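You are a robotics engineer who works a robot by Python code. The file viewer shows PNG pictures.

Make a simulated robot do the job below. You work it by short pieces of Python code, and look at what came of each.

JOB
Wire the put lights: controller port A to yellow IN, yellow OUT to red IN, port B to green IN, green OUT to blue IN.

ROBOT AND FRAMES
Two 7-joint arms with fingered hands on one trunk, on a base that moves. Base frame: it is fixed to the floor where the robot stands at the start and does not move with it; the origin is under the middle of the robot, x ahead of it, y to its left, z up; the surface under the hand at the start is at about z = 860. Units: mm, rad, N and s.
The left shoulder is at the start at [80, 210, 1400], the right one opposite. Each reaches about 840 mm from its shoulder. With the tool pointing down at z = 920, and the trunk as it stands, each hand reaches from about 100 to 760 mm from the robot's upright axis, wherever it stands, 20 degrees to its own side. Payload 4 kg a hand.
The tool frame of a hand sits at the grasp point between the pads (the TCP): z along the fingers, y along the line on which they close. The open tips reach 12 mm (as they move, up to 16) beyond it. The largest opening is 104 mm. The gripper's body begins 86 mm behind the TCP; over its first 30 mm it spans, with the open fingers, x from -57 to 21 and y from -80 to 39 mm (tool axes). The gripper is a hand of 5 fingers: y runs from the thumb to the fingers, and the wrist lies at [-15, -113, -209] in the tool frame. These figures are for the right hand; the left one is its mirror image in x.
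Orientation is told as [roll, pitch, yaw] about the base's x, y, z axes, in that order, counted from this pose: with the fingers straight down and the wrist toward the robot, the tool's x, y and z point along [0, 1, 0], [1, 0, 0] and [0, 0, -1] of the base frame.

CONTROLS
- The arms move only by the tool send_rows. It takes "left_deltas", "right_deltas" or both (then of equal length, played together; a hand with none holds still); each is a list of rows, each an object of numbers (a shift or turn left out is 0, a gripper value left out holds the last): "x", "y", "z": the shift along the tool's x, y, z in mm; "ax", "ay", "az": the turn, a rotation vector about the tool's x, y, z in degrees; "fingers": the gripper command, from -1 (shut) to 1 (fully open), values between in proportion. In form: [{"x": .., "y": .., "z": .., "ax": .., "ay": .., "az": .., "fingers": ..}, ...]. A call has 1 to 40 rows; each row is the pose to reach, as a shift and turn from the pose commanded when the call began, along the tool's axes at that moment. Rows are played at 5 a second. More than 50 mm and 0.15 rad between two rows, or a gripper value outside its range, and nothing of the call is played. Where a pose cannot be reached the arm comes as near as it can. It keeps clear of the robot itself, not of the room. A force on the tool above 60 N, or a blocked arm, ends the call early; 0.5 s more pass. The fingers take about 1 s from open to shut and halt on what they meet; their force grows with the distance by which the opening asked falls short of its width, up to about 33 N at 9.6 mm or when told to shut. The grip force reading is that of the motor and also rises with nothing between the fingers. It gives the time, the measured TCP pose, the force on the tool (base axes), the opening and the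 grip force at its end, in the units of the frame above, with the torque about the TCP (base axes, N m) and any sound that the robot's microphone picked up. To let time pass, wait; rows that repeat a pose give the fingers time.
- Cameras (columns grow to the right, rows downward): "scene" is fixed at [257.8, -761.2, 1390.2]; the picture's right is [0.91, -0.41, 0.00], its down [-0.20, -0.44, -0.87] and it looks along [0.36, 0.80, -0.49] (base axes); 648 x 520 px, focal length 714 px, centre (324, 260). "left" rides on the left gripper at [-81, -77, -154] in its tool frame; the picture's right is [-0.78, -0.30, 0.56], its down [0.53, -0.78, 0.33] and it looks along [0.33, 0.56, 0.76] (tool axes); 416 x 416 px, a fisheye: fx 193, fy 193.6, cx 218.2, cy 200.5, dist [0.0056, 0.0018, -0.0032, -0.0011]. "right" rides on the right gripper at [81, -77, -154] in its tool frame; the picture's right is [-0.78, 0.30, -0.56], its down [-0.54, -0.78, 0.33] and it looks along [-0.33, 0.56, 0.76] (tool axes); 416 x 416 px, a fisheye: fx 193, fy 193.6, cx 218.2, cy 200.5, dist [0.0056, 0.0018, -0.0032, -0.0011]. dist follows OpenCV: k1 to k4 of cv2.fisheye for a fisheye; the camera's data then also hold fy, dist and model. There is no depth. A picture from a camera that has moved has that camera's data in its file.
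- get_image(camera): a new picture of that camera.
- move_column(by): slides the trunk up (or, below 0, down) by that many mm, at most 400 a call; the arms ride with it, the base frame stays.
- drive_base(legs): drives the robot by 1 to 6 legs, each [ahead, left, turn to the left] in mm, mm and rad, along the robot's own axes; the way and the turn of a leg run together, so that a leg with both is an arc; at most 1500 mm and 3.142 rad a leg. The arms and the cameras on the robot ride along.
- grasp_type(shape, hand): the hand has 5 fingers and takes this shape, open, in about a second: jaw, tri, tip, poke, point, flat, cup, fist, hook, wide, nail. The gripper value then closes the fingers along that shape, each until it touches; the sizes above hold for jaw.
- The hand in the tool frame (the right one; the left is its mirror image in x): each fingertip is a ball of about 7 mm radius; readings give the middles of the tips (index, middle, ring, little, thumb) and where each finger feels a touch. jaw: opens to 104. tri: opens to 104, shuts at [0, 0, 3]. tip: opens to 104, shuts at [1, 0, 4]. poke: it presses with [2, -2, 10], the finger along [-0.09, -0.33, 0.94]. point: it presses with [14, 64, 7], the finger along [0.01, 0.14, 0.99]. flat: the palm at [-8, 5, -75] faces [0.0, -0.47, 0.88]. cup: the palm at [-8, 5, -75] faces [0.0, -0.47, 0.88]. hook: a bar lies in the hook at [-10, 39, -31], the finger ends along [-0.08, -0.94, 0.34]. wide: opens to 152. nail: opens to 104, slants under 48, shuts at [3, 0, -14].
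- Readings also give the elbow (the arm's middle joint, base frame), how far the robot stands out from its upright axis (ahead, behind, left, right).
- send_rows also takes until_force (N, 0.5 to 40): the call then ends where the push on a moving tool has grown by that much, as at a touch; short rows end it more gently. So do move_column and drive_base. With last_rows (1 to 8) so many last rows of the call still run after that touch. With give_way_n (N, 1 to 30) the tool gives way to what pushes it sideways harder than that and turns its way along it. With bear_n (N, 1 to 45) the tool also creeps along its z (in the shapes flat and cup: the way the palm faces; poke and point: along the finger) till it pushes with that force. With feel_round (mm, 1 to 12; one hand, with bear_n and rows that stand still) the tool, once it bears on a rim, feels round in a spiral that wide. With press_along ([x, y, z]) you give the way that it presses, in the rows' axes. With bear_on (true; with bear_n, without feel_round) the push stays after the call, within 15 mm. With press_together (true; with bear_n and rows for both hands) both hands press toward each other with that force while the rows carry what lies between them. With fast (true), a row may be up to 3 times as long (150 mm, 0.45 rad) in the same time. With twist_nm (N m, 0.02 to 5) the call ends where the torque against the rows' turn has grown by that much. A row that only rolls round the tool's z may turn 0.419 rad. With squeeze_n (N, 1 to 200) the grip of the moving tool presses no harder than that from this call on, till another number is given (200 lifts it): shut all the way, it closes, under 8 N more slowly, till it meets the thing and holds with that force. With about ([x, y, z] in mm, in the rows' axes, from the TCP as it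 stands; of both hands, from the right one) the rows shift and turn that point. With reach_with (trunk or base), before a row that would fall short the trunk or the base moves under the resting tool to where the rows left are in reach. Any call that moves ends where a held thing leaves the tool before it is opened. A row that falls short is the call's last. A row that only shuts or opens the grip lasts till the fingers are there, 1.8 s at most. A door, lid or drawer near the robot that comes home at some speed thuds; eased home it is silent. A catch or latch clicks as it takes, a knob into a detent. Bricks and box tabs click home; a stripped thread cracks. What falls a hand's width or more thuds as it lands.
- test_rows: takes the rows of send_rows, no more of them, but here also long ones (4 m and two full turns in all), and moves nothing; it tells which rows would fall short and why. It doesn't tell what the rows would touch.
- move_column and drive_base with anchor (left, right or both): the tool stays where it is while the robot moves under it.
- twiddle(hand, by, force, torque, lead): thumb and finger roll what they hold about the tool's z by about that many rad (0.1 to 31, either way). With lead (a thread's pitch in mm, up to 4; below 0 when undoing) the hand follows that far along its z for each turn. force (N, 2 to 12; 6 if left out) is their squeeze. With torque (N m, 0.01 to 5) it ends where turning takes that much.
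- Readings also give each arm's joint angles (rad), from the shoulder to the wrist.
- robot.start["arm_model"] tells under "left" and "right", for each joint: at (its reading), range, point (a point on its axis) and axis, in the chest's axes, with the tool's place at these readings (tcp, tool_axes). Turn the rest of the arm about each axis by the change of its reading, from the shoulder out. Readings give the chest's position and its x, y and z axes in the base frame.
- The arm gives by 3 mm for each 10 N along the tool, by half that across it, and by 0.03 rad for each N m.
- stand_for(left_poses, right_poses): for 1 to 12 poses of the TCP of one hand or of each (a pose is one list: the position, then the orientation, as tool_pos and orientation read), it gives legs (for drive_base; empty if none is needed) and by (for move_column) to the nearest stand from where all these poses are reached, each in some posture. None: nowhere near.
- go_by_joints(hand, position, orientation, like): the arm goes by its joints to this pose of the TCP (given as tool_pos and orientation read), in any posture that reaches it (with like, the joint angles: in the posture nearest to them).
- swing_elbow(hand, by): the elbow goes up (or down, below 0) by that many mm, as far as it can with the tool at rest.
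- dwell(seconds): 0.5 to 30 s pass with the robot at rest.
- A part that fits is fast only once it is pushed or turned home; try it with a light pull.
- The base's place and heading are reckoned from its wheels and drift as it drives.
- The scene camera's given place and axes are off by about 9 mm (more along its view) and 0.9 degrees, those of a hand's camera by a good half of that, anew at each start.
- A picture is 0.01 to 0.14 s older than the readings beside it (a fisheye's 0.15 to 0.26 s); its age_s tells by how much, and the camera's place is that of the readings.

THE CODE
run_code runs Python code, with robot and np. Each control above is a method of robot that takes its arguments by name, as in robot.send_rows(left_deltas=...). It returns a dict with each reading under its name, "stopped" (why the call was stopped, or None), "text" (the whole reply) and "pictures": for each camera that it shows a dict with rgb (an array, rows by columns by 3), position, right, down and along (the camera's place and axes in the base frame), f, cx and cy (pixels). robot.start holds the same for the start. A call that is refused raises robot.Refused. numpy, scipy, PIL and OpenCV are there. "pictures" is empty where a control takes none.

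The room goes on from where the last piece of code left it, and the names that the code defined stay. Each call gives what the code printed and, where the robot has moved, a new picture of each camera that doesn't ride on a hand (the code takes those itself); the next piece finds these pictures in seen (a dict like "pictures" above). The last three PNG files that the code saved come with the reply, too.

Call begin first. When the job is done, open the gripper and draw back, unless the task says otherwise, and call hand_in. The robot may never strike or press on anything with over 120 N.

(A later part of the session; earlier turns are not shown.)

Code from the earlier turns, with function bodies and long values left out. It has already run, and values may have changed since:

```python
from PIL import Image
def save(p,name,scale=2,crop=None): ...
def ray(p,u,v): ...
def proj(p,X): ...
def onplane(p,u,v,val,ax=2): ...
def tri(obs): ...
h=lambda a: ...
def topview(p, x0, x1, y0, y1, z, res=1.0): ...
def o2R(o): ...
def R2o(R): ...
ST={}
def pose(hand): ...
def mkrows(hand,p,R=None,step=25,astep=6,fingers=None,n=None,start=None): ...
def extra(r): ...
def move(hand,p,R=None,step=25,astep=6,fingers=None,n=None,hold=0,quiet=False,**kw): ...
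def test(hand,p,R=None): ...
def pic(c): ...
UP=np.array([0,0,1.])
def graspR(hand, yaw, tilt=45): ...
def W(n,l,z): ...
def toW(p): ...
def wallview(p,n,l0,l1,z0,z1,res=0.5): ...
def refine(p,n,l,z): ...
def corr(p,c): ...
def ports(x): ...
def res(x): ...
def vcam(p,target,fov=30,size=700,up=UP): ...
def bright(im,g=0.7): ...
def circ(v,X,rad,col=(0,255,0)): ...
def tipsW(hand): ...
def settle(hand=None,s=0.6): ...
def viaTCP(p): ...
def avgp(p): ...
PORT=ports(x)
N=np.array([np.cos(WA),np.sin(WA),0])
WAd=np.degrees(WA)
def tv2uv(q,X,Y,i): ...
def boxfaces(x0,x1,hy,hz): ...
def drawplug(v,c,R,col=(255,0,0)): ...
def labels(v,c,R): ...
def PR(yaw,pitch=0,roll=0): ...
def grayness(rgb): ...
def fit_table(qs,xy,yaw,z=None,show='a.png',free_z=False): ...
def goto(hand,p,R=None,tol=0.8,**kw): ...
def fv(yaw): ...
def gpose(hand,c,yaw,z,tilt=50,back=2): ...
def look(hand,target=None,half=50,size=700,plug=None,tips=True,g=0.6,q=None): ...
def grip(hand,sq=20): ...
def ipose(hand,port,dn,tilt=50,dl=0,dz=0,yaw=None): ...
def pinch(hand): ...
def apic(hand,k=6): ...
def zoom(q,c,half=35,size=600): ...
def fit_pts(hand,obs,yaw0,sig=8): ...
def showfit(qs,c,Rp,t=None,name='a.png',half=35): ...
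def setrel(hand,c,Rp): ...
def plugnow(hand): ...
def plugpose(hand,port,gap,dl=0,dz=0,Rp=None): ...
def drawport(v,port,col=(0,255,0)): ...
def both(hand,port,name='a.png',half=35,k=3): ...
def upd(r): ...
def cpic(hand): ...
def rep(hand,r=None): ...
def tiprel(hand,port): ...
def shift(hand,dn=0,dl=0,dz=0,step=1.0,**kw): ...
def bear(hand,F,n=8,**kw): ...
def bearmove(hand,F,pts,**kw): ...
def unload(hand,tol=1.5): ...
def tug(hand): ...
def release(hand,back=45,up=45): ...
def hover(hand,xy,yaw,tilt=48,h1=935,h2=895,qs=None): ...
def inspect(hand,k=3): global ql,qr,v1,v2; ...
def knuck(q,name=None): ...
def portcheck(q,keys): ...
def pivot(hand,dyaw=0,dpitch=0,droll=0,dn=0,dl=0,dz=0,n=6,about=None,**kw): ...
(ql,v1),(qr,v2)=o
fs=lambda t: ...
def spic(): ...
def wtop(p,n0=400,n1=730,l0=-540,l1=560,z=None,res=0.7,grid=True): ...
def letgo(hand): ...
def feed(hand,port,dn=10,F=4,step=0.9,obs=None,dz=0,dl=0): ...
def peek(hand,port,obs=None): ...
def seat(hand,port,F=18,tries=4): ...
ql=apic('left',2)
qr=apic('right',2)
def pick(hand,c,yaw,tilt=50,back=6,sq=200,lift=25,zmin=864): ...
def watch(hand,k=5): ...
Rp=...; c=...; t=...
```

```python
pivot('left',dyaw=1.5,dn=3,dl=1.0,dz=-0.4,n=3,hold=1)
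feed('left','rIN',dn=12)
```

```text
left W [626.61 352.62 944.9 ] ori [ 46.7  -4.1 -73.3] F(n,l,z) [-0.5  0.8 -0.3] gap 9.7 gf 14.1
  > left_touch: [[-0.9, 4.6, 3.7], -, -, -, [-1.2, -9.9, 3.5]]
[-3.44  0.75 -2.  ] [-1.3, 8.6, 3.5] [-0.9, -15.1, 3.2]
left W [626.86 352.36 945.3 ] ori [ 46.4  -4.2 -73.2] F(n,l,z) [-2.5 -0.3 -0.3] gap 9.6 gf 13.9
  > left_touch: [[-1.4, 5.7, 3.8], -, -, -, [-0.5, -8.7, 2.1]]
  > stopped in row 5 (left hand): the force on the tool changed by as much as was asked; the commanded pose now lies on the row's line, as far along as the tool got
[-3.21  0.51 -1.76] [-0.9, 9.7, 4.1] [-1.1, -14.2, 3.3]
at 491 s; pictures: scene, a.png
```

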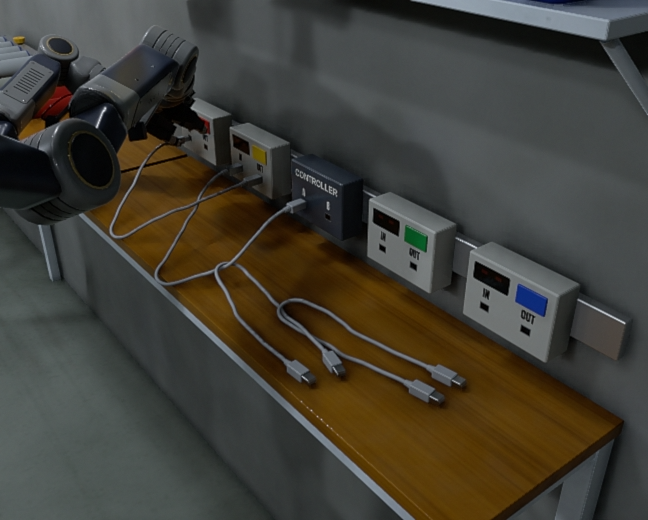

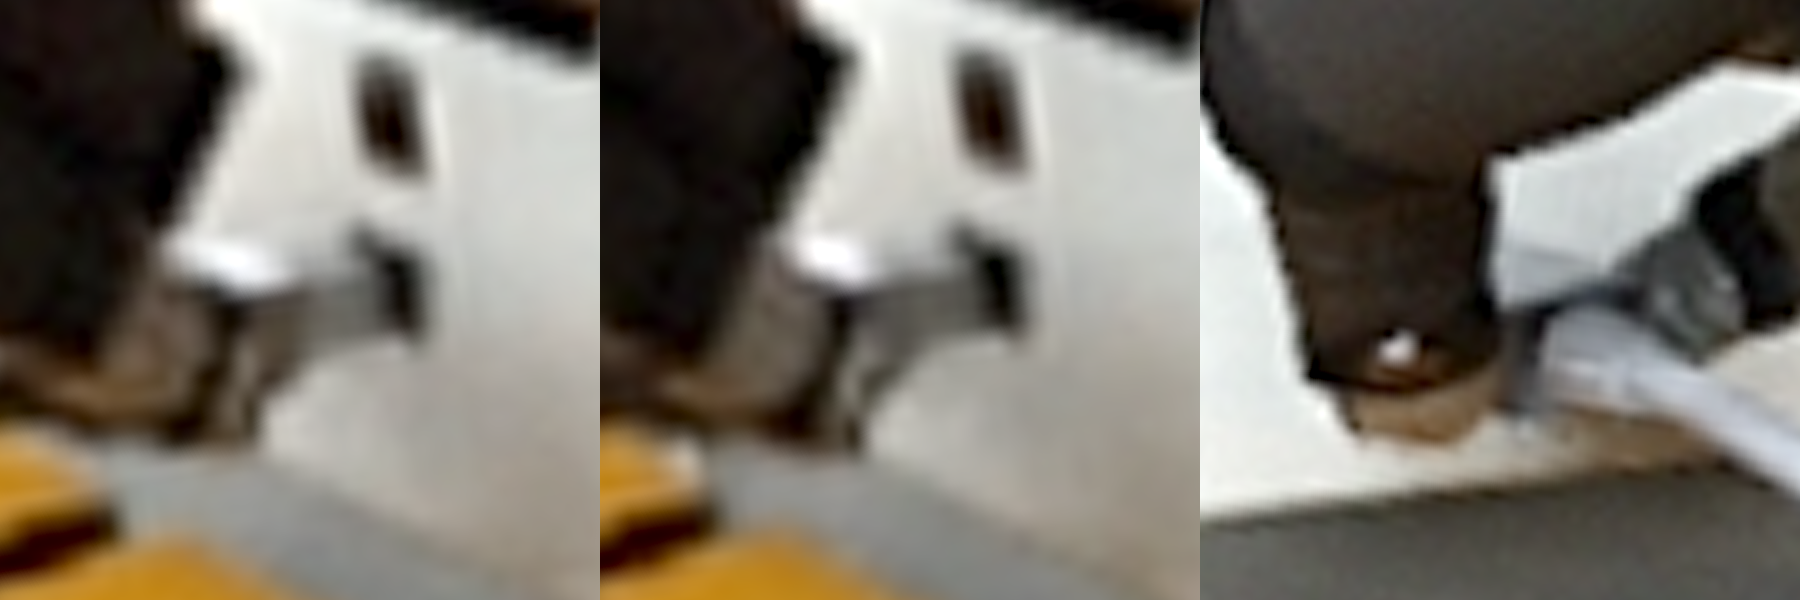

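```python
shift('left',dn=-2.5,n=2,hold=0,quiet=True); shift('left',dl=-2.3,dz=0.7,n=1,hold=1)
feed('left','rIN',dn=12)
```

```text
left W [624.83 349.11 946.7 ] ori [ 46.6  -4.2 -73.2] F(n,l,z) [ 0.2 -0.1 -0.2] gap 9.2 gf 14.6
  > left_touch: [[-0.9, 6.1, 3.9], -, -, -, [-0.1, -8.7, 2.5]]
[-5.23 -2.73 -0.24] [-0.9, 9.7, 4.1] [-0.6, -14.0, 2.9]
left W [626.2  349.33 946.3 ] ori [ 46.5  -4.2 -73.3] F(n,l,z) [-2.5  0.  -0.3] gap 9.4 gf 13.6
  > left_touch: [[-1.5, 6.9, 4.0], -, -, -, [-0.4, -7.7, 2.1]]
  > stopped in row 6 (left hand): the force on the tool changed by as much as was asked; the commanded pose now lies on the row's line, as far along as the tool got
[-3.86 -2.58 -0.73] [-0.7, 11.3, 3.8] [0.0, -13.6, 2.3]
at 494 s; pictures: scene, a.png
```

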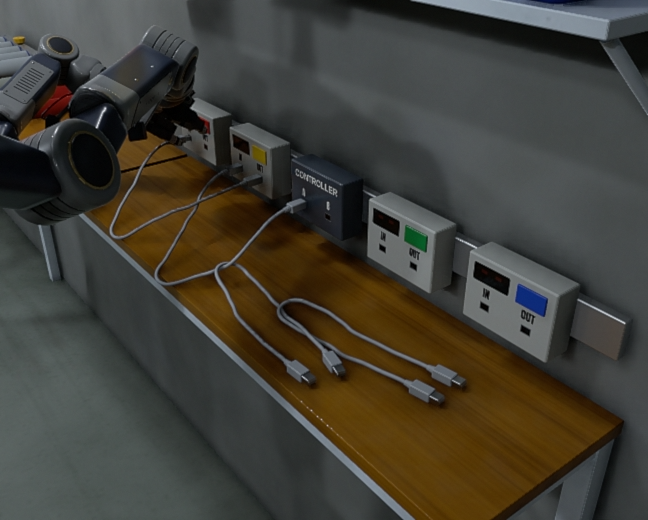

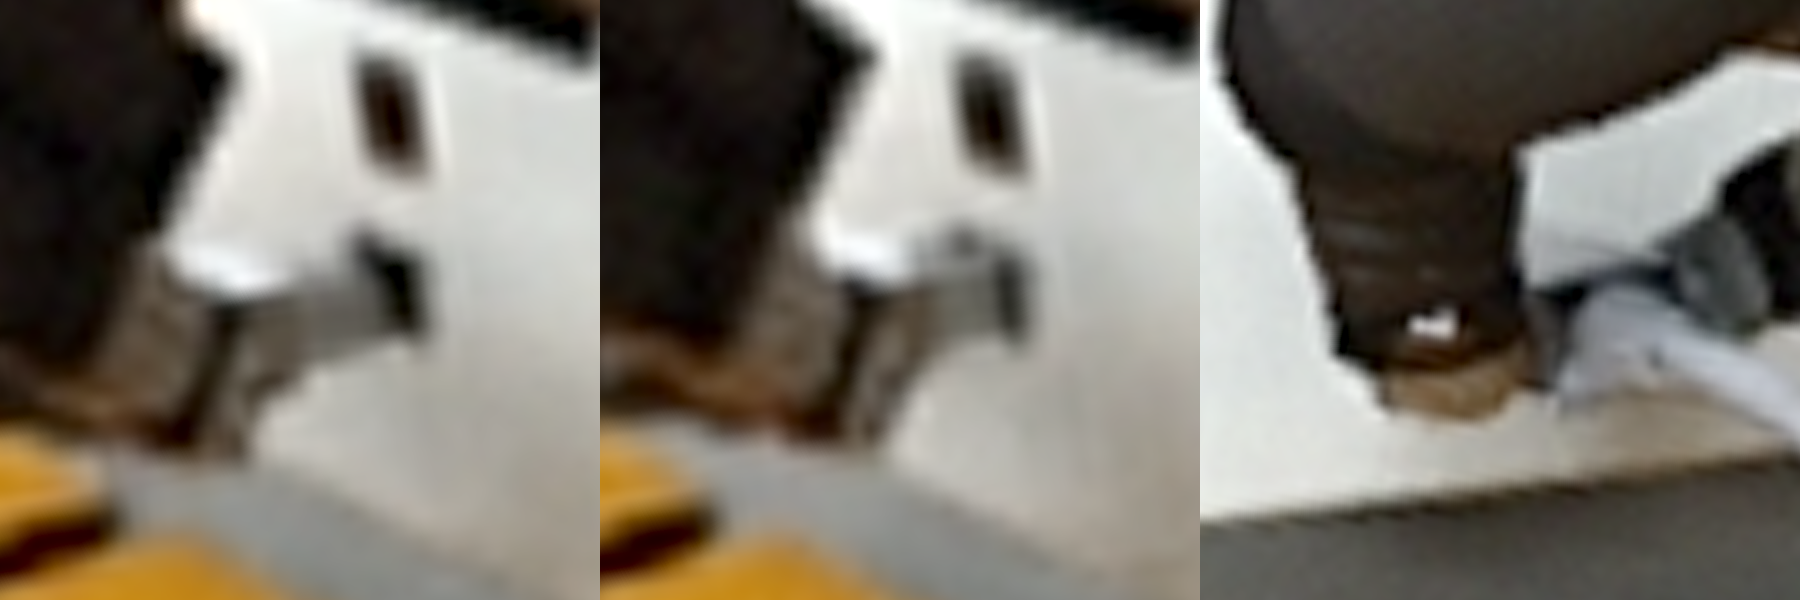

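```python
upd(robot.send_rows(left_deltas=[{'fingers':-1}],squeeze_n=19))
r=bear('left',13,3,feel_round=2.5); peek('left','rIN')
```

```text
left W [633.17 348.43 945.6 ] ori [ 46.   -3.7 -73.3] F(n,l,z) [-4.3  0.6  0.8] gap 9.4 gf 18.8
  > left_touch: [[-1.2, 7.0, 2.7], -, -, -, [0.6, -7.7, 3.0]]
  > the left tool went since the first touch: [6.8, 0.1, -1.3]
  > stopped in row 3 (left hand): it sank and bears again, or is held from two sides; the commanded pose is now the measured one
[ 2.98 -3.97 -2.05] [-1.7, 10.1, 4.4] [0.0, -13.6, 2.3]
at 499 s; pictures: scene, a.png
```

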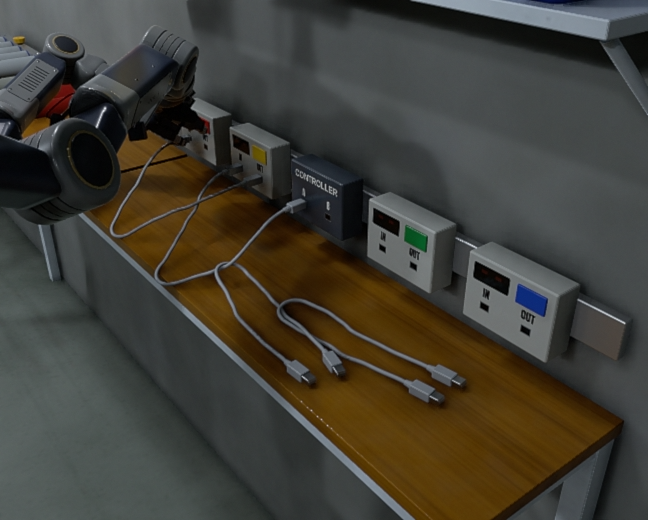

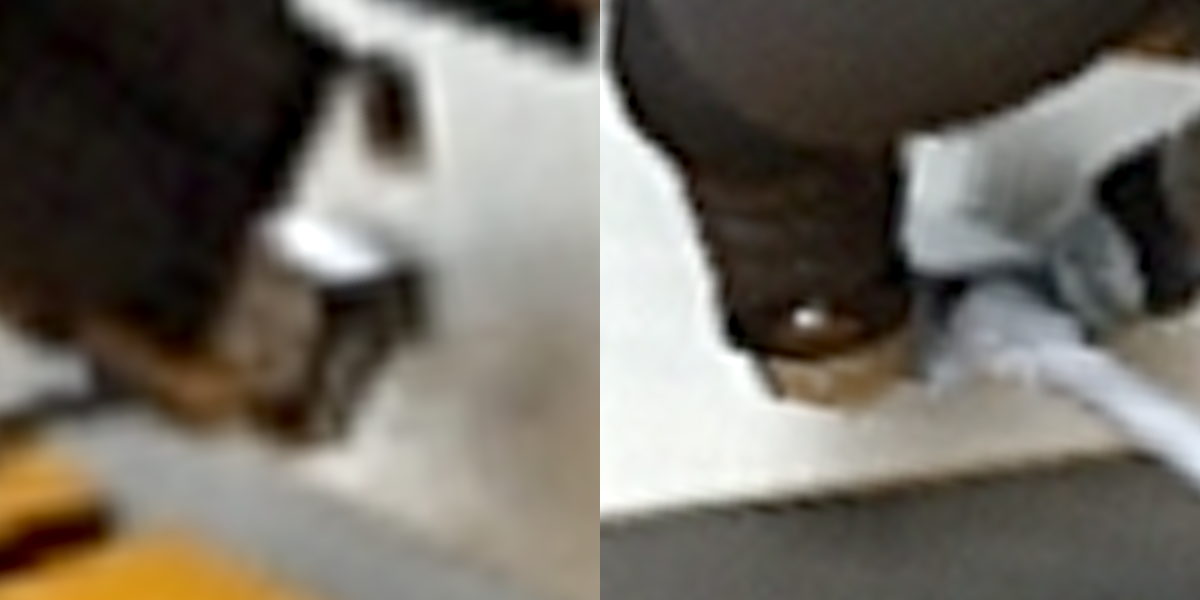

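```python
upd(robot.send_rows(left_deltas=[{'fingers':-1}],squeeze_n=200))
ok=seat('left','rIN',F=23,tries=3); peek('left','rIN')
```

```text
left W [639.61 348.88 945.8 ] ori [ 45.6  -3.8 -73.3] F(n,l,z) [-19.6   2.3   0.2] gap 8.3 gf 32.8
  > left_touch: [[-1.8, 7.3, 2.5], -, -, -, [-0.6, -7.6, 2.8]]
  > heard: snap
[ 9.49 -3.04 -1.7 ] [-1.5, 11.0, 3.7] [-1.0, -11.3, 2.5]
[ 9.42 -3.   -2.13] [-1.5, 11.0, 3.7] [-1.0, -11.3, 2.5]
at 501 s; pictures: scene, a.png
```

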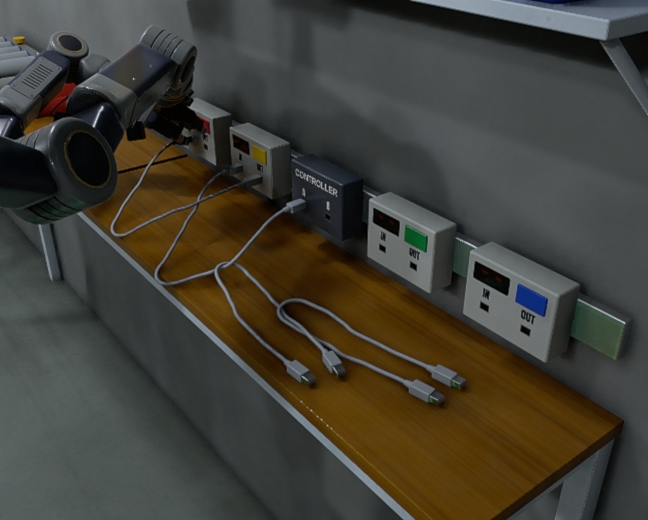

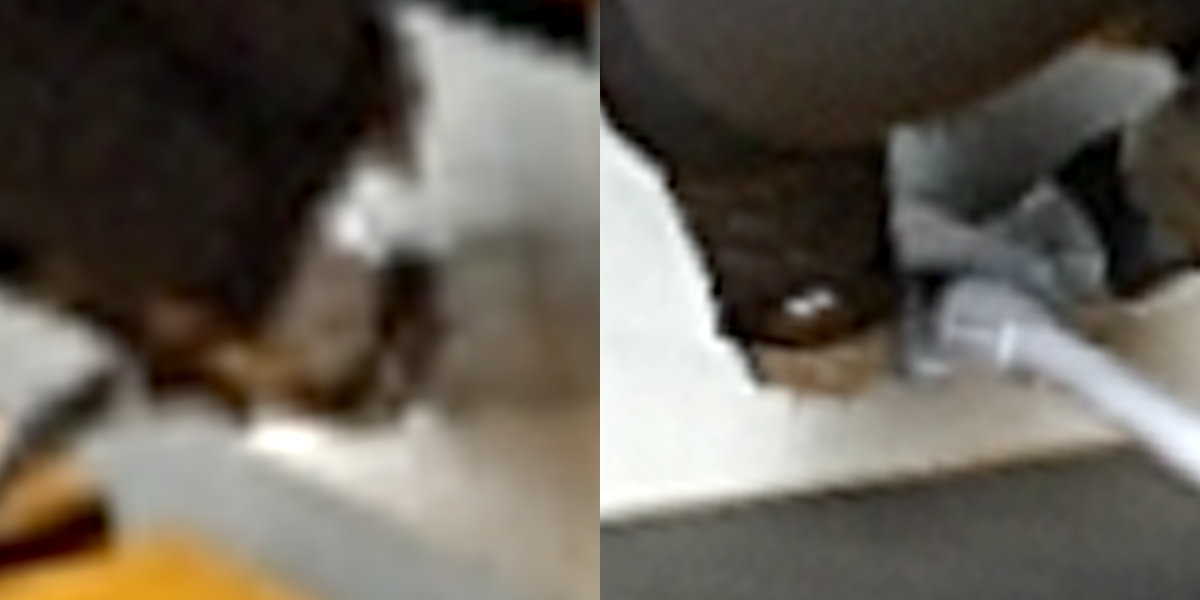

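```python
unload('left'); tug('left'); release('left'); settle()
ql=apic('left',2);qr=apic('right',2)
showfit([ql,qr],PORT['rIN']-13*N,PR(WAd),name='b.png')
goto('left',W(570,330,1030),graspR('left',WAd,45),tol=3)
s=spic(); save(s,'scene.png',4,(170,180,500,420))
Image.fromarray(wtop(s,l0=-480,l1=120,res=0.45)).save('top.png')
```

```text
unloaded [-2.62  0.12 -0.81]
tug F [3.61 0.67 1.11] moved [-0.66  0.76 -0.8 ]
  > left_touch: [[-0.2, 6.7, 4.8], -, -, -, [0.4, -7.8, 2.6]]
left W [637.96 349.75 946.1 ] ori [ 46.1  -3.7 -73.4] F(n,l,z) [-0.8  0.5  0. ] gap 27.7 gf 0.0
left W [591.6  349.23 990.3 ] ori [ 46.1  -3.7 -73.4] F(n,l,z) [ 0.3 -0.3  0.5] gap 27.7 gf 0.1
left W [ 569.41  329.37 1030.4 ] ori [ 44.8  -0.2 -77.8] F(n,l,z) [ 0.4  0.5 -1. ] gap 27.7 gf 0.0
at 516 s; pictures: scene, b.png, scene.png, top.png
```

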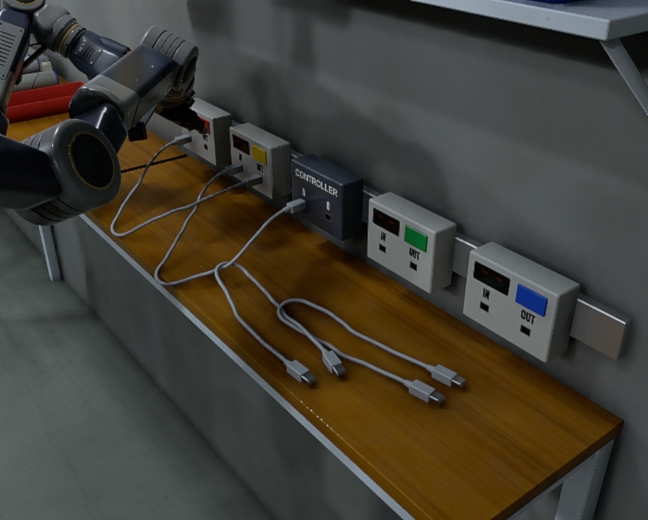

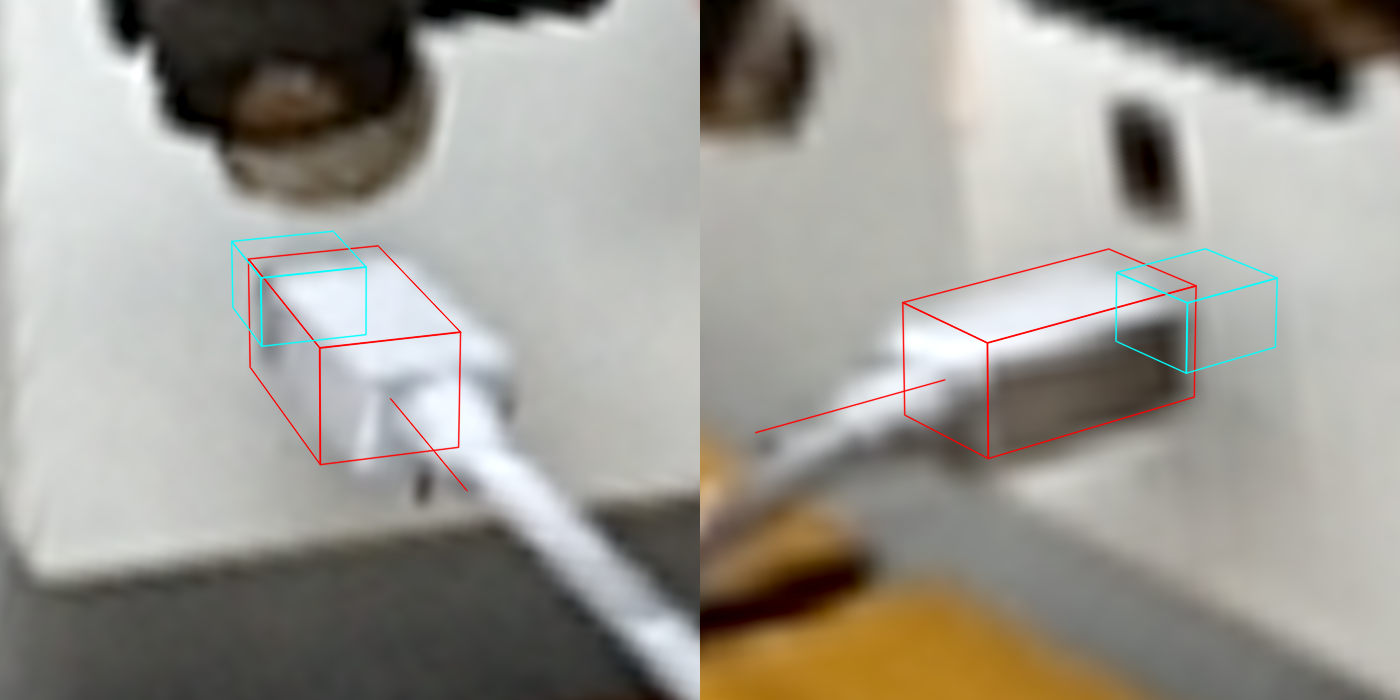

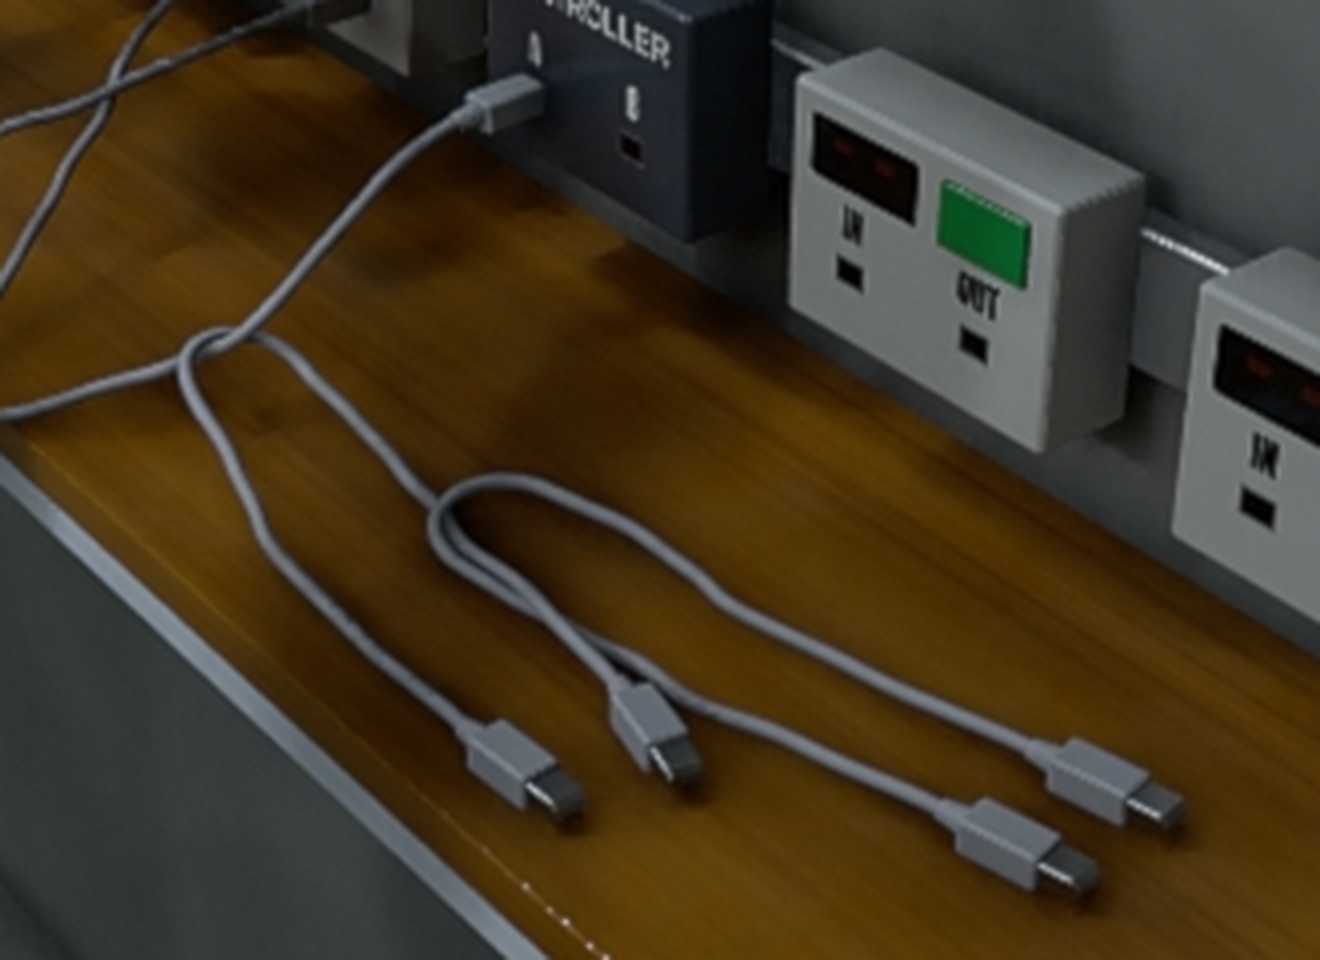

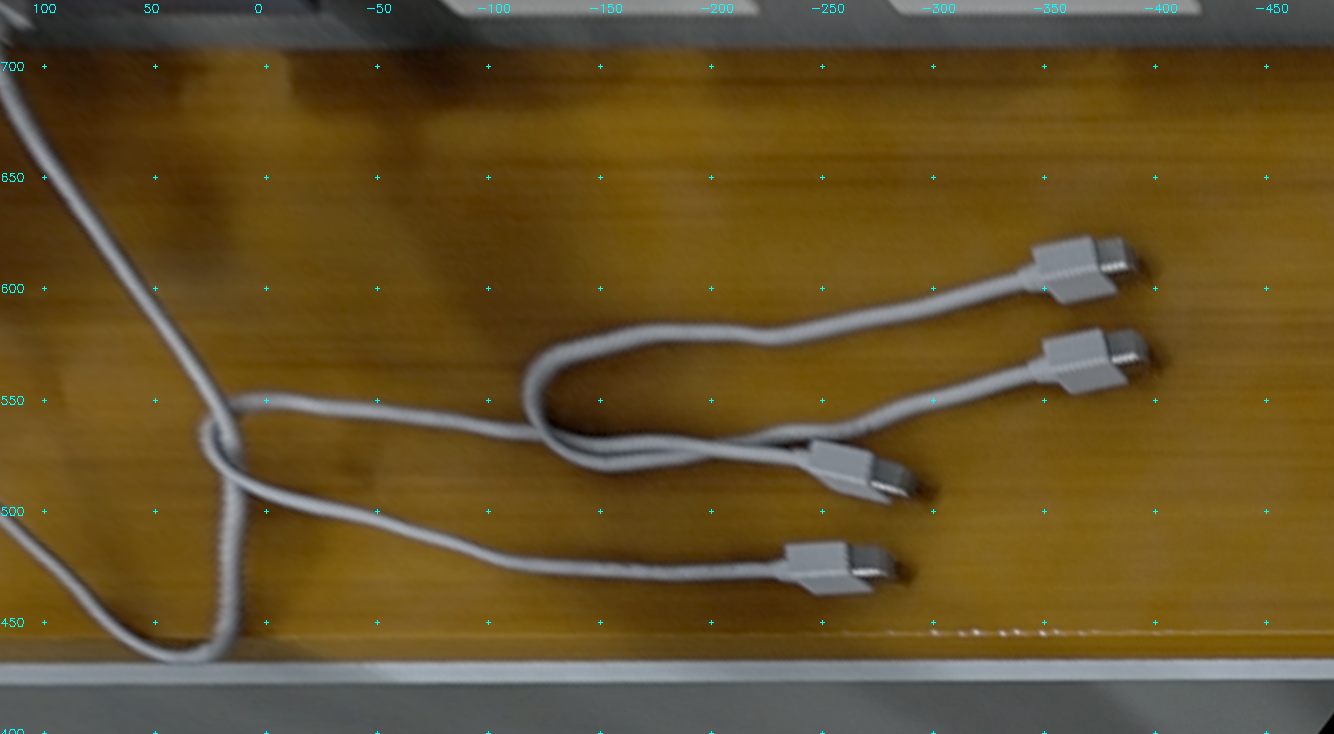

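```python
goto('right',W(580,-100,1030),graspR('right',WAd,45),tol=3)
move('right',W(540,-240,990),graspR('right',-45,48),step=15,astep=5,fingers=-0.5)
p,R=gpose('right',W(518,-275,0),-88,945,48); goto('right',p,R,tol=2,step=15,astep=5); settle(); q=cpic('right')
print(ST['right_joint angles'],ST['right_elbow'])
Image.fromarray(wtop(q,n0=430,n1=650,l0=-420,l1=-100,res=0.28)).save('top.png'); save(q,'cam.png',2)
c,yaw=fit_table([q],W(518,-260,0)[:2],-90); print(toW(c),yaw)
```

```text
right W [ 580.04 -101.08 1030.3 ] ori [-45.   -0.2 102.2] F(n,l,z) [-0.4  0.1  0.4] gap 16.0 gf 0.0
right W [ 538.63 -239.67  989.8 ] ori [-48.2   0.2  45.3] F(n,l,z) [ 0.2 -0.2 -0.6] gap 26.6 gf 0.0
right W [ 520.71 -271.5   948.3 ] ori [-48.2   0.3   2.2] F(n,l,z) [-0.3  0.4  0.5] gap 26.6 gf 0.0
[-0.248, 0.56, -0.363, 1.372, -0.773, -1.578, 0.108] [220.6, -182.0, 984.9]
[ 518.62 -265.07  866.3 ] -92.88772683174125
at 526 s; pictures: scene, top.png, cam.png, a.png
```

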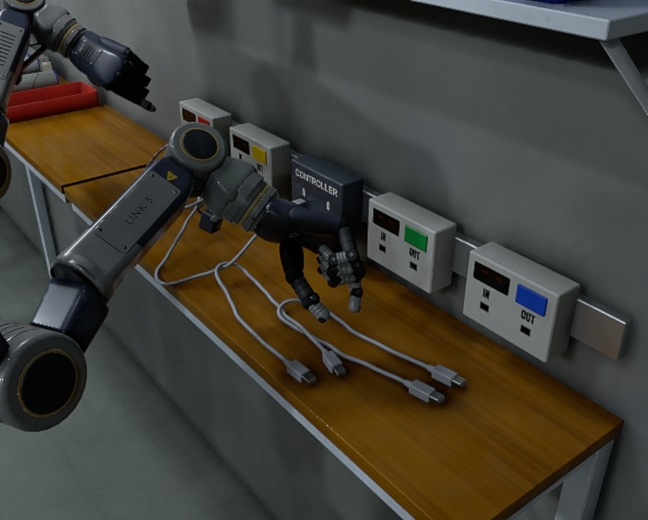

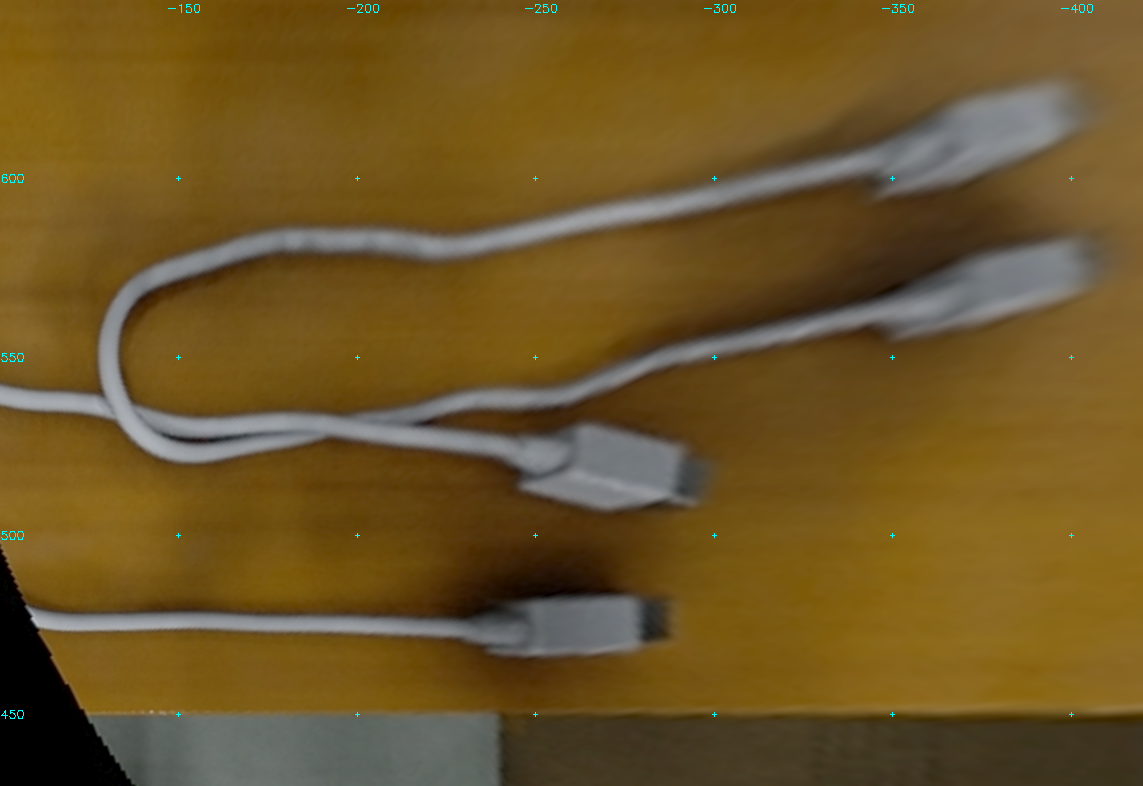

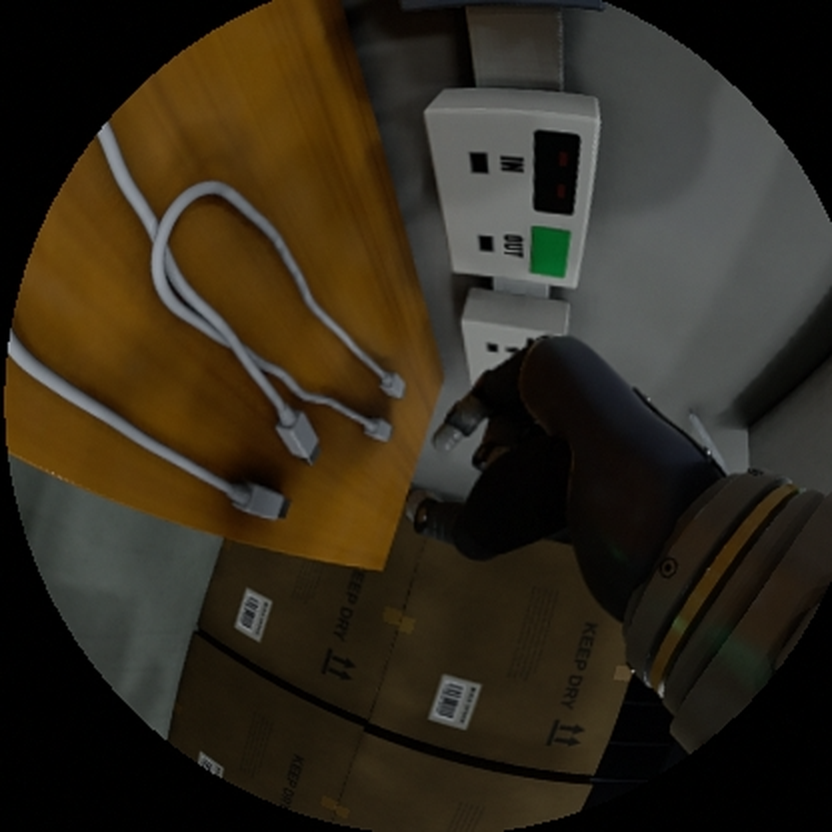

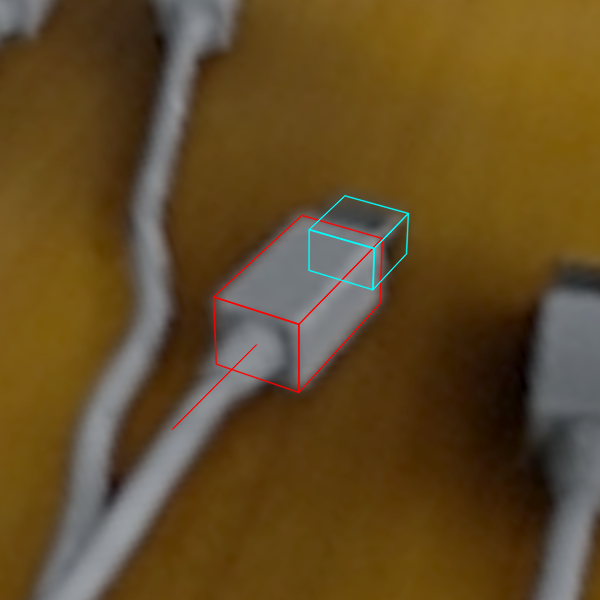

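```python
c,yaw=hover('right',c[:2],yaw,tilt=50,h1=925,h2=895)
p,R=gpose('right',c,yaw,880,50,back=-8); goto('right',p,R,fingers=-0.55,step=6)
p,R=gpose('right',c,yaw,864,50,back=-8); r=move('right',p,R,step=2.5,until_force=2.5); settle(s=0.5)
q=apic('right',2); print('pinch in plug',PR(yaw).T@(pinch('right')-c)); v=zoom(q,c,45,700); drawplug(v,c,PR(yaw))
s=spic(); vs=zoom(s,c,60,700)
Image.fromarray(np.hstack([v['rgb'],vs['rgb']])).save('a.png')
```

```text
right W [ 519.25 -260.24  926.2 ] ori [-50.1  -0.2  -3. ] F(n,l,z) [-0.7  0.1 -0.2] gap 26.6 gf 0.2
fit1 [ 561.99 -148.46  866.3 ] -93.71418559291666
right W [ 519.62 -260.42  896.6 ] ori [-49.8   0.2  -3.6] F(n,l,z) [-0.7  0.1 -0.1] gap 26.6 gf 0.0
fit2 [ 562.02 -148.53  866.3 ] -93.4785429176387 [ 517.98 -263.88  866.3 ]
right W [ 516.9  -267.81  883.2 ] ori [-49.7  -0.2  -3.1] F(n,l,z) [ 0.1  0.2 -0.3] gap 26.3 gf 0.0
right W [ 516.94 -269.05  870.8 ] ori [-49.7   0.1  -3.4] F(n,l,z) [0.3 1.5 2.6] gap 21.1 gf 10.5
  > right_touch: [[1.2, 8.6, 3.5], -, -, -, [1.9, -8.2, 1.3]]
  > stopped in row 7 (right hand): the force on the tool changed by as much as was asked; the commanded pose now lies on the row's line, as far along as the tool got
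pinch in plug [ 6.65 -0.59  2.73]
at 535 s; pictures: scene, cam.png, a.png
```

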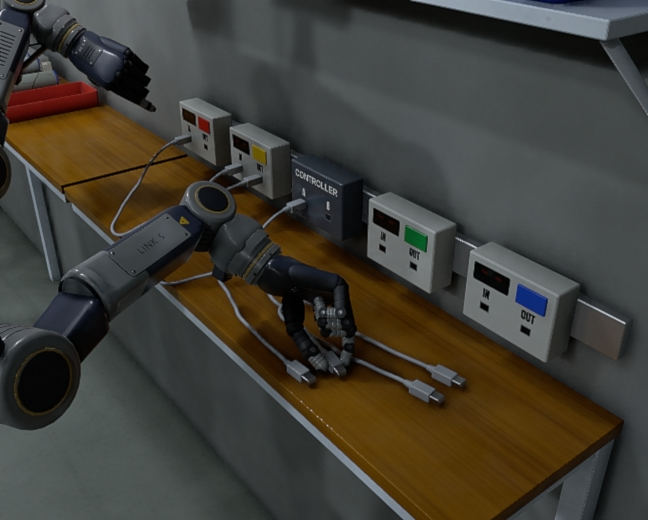

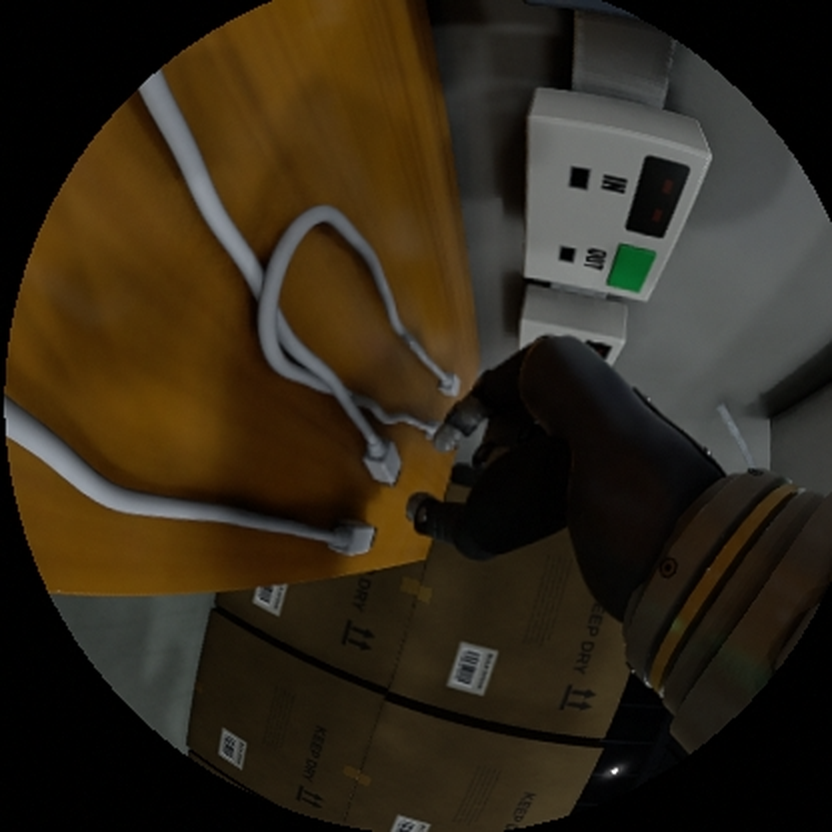

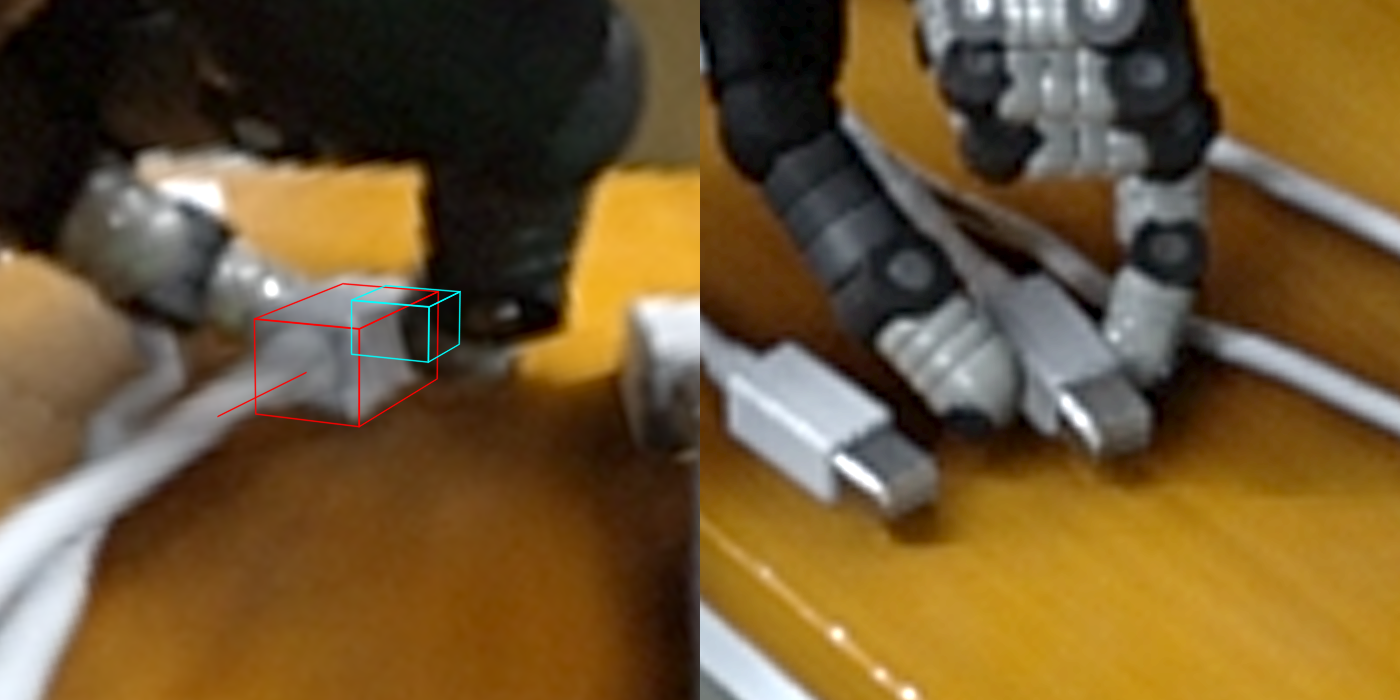

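```python
p0,R=pose('right'); lf=np.cross(UP,fv(yaw))
move('right',p0+lf*2+[0,0,0.5],fingers=-0.42,n=3,hold=1)
move('right',p0+lf*2-12*fv(yaw)+[0,0,0.5],step=2.5,hold=1)
move('right',p0+lf*0.5-12*fv(yaw)+[0,0,-1],n=2,hold=2,fingers=-0.5); settle(s=0.5)
q=apic('right',2); print('pinch in plug',PR(yaw).T@(pinch('right')-c),ST.get('right_touch'),ST['right_mean force']); v=zoom(q,c,45,700); drawplug(v,c,PR(yaw))
s=spic(); vs=zoom(s,c,60,700)
Image.fromarray(np.hstack([v['rgb'],vs['rgb']])).save('a.png')
```

```text
right W [ 518.2  -268.91  870.5 ] ori [-49.7   0.1  -3.4] F(n,l,z) [-0.6  0.1  0.4] gap 25.6 gf 0.1
right W [ 523.63 -257.5   871.6 ] ori [-49.7   0.1  -3.4] F(n,l,z) [0.4 1.2 0.4] gap 26.8 gf 0.1
right W [ 520.09 -255.4   869.9 ] ori [-49.7   0.1  -3.4] F(n,l,z) [ 0.   0.2 -0.2] gap 26.8 gf 0.0
pinch in plug [-6.18 -0.93  2.52] [[3.3, 16.4, 11.6], None, None, None, None] [-0.09, 0.1, -0.12]
at 540 s; pictures: scene, a.png
```

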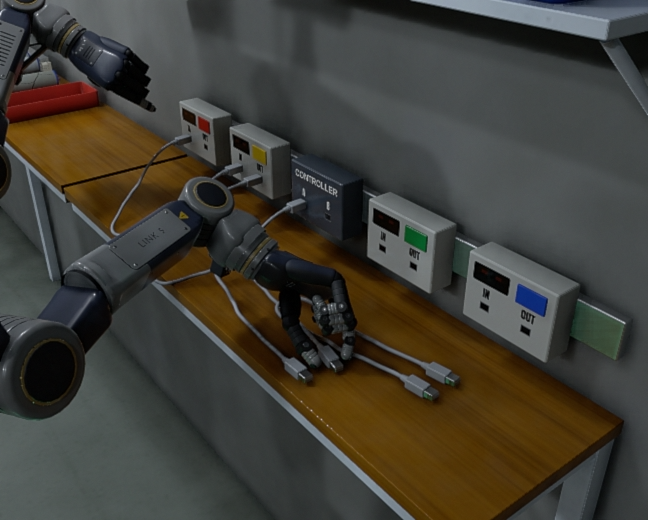

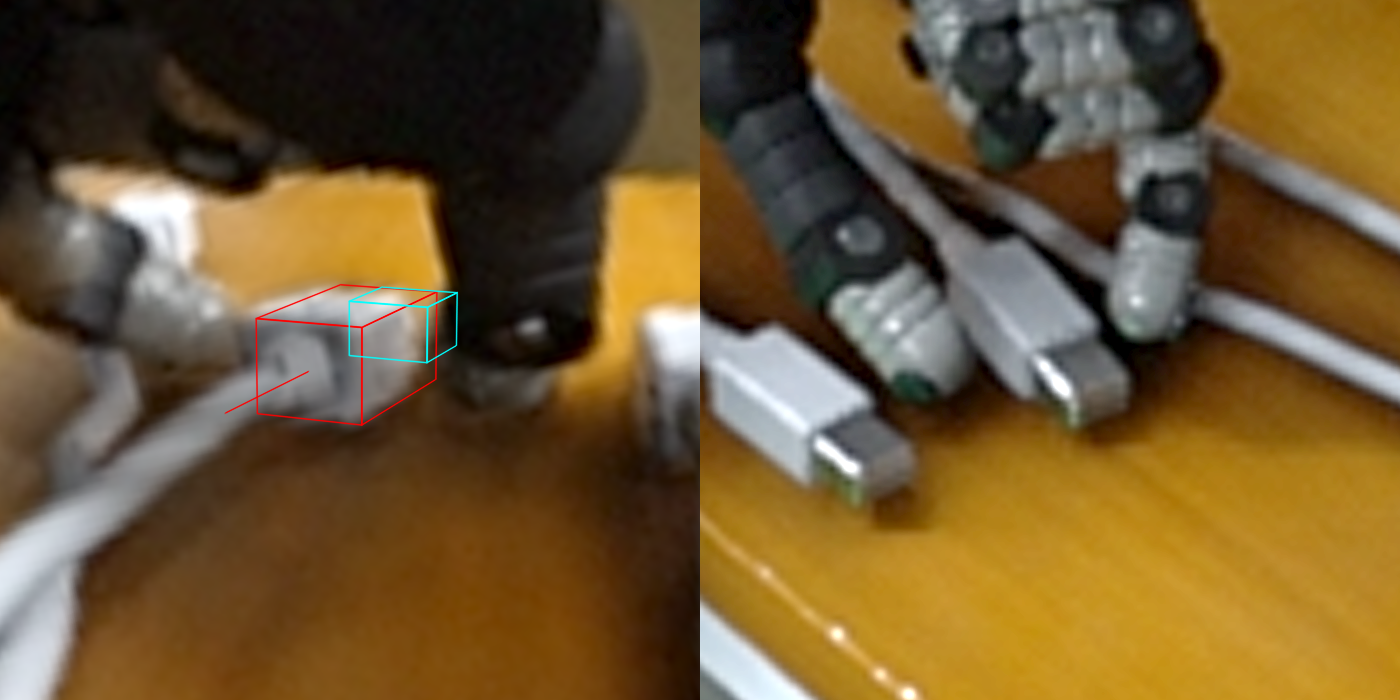

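```python
save(s,'b.png',5,(190,230,400,400))
shift('right',dz=30,step=6)
p,R=gpose('right',c-9*fv(yaw),yaw,900,44,back=6); goto('right',p,R,step=6); settle()
q=cpic('right'); s=spic()
c,yaw=fit_table([q,s],(c-9*fv(yaw))[:2],yaw); print(toW(c),yaw)
Image.fromarray(wtop(s,n0=430,n1=650,l0=-420,l1=-100,res=0.35)).save('top.png')
```

```text
right W [ 521.56 -258.07  898.5 ] ori [-49.6   0.2  -3.6] F(n,l,z) [ 0.7 -0.8  0.7] gap 26.8 gf 0.1
right W [ 521.48 -245.17  903.7 ] ori [-43.9   0.2  -3.8] F(n,l,z) [-0.7  0.1  0.7] gap 26.8 gf 0.0
[ 520.98 -254.38  866.3 ] -88.14434064234155
at 544 s; pictures: scene, b.png, a.png, top.png
```

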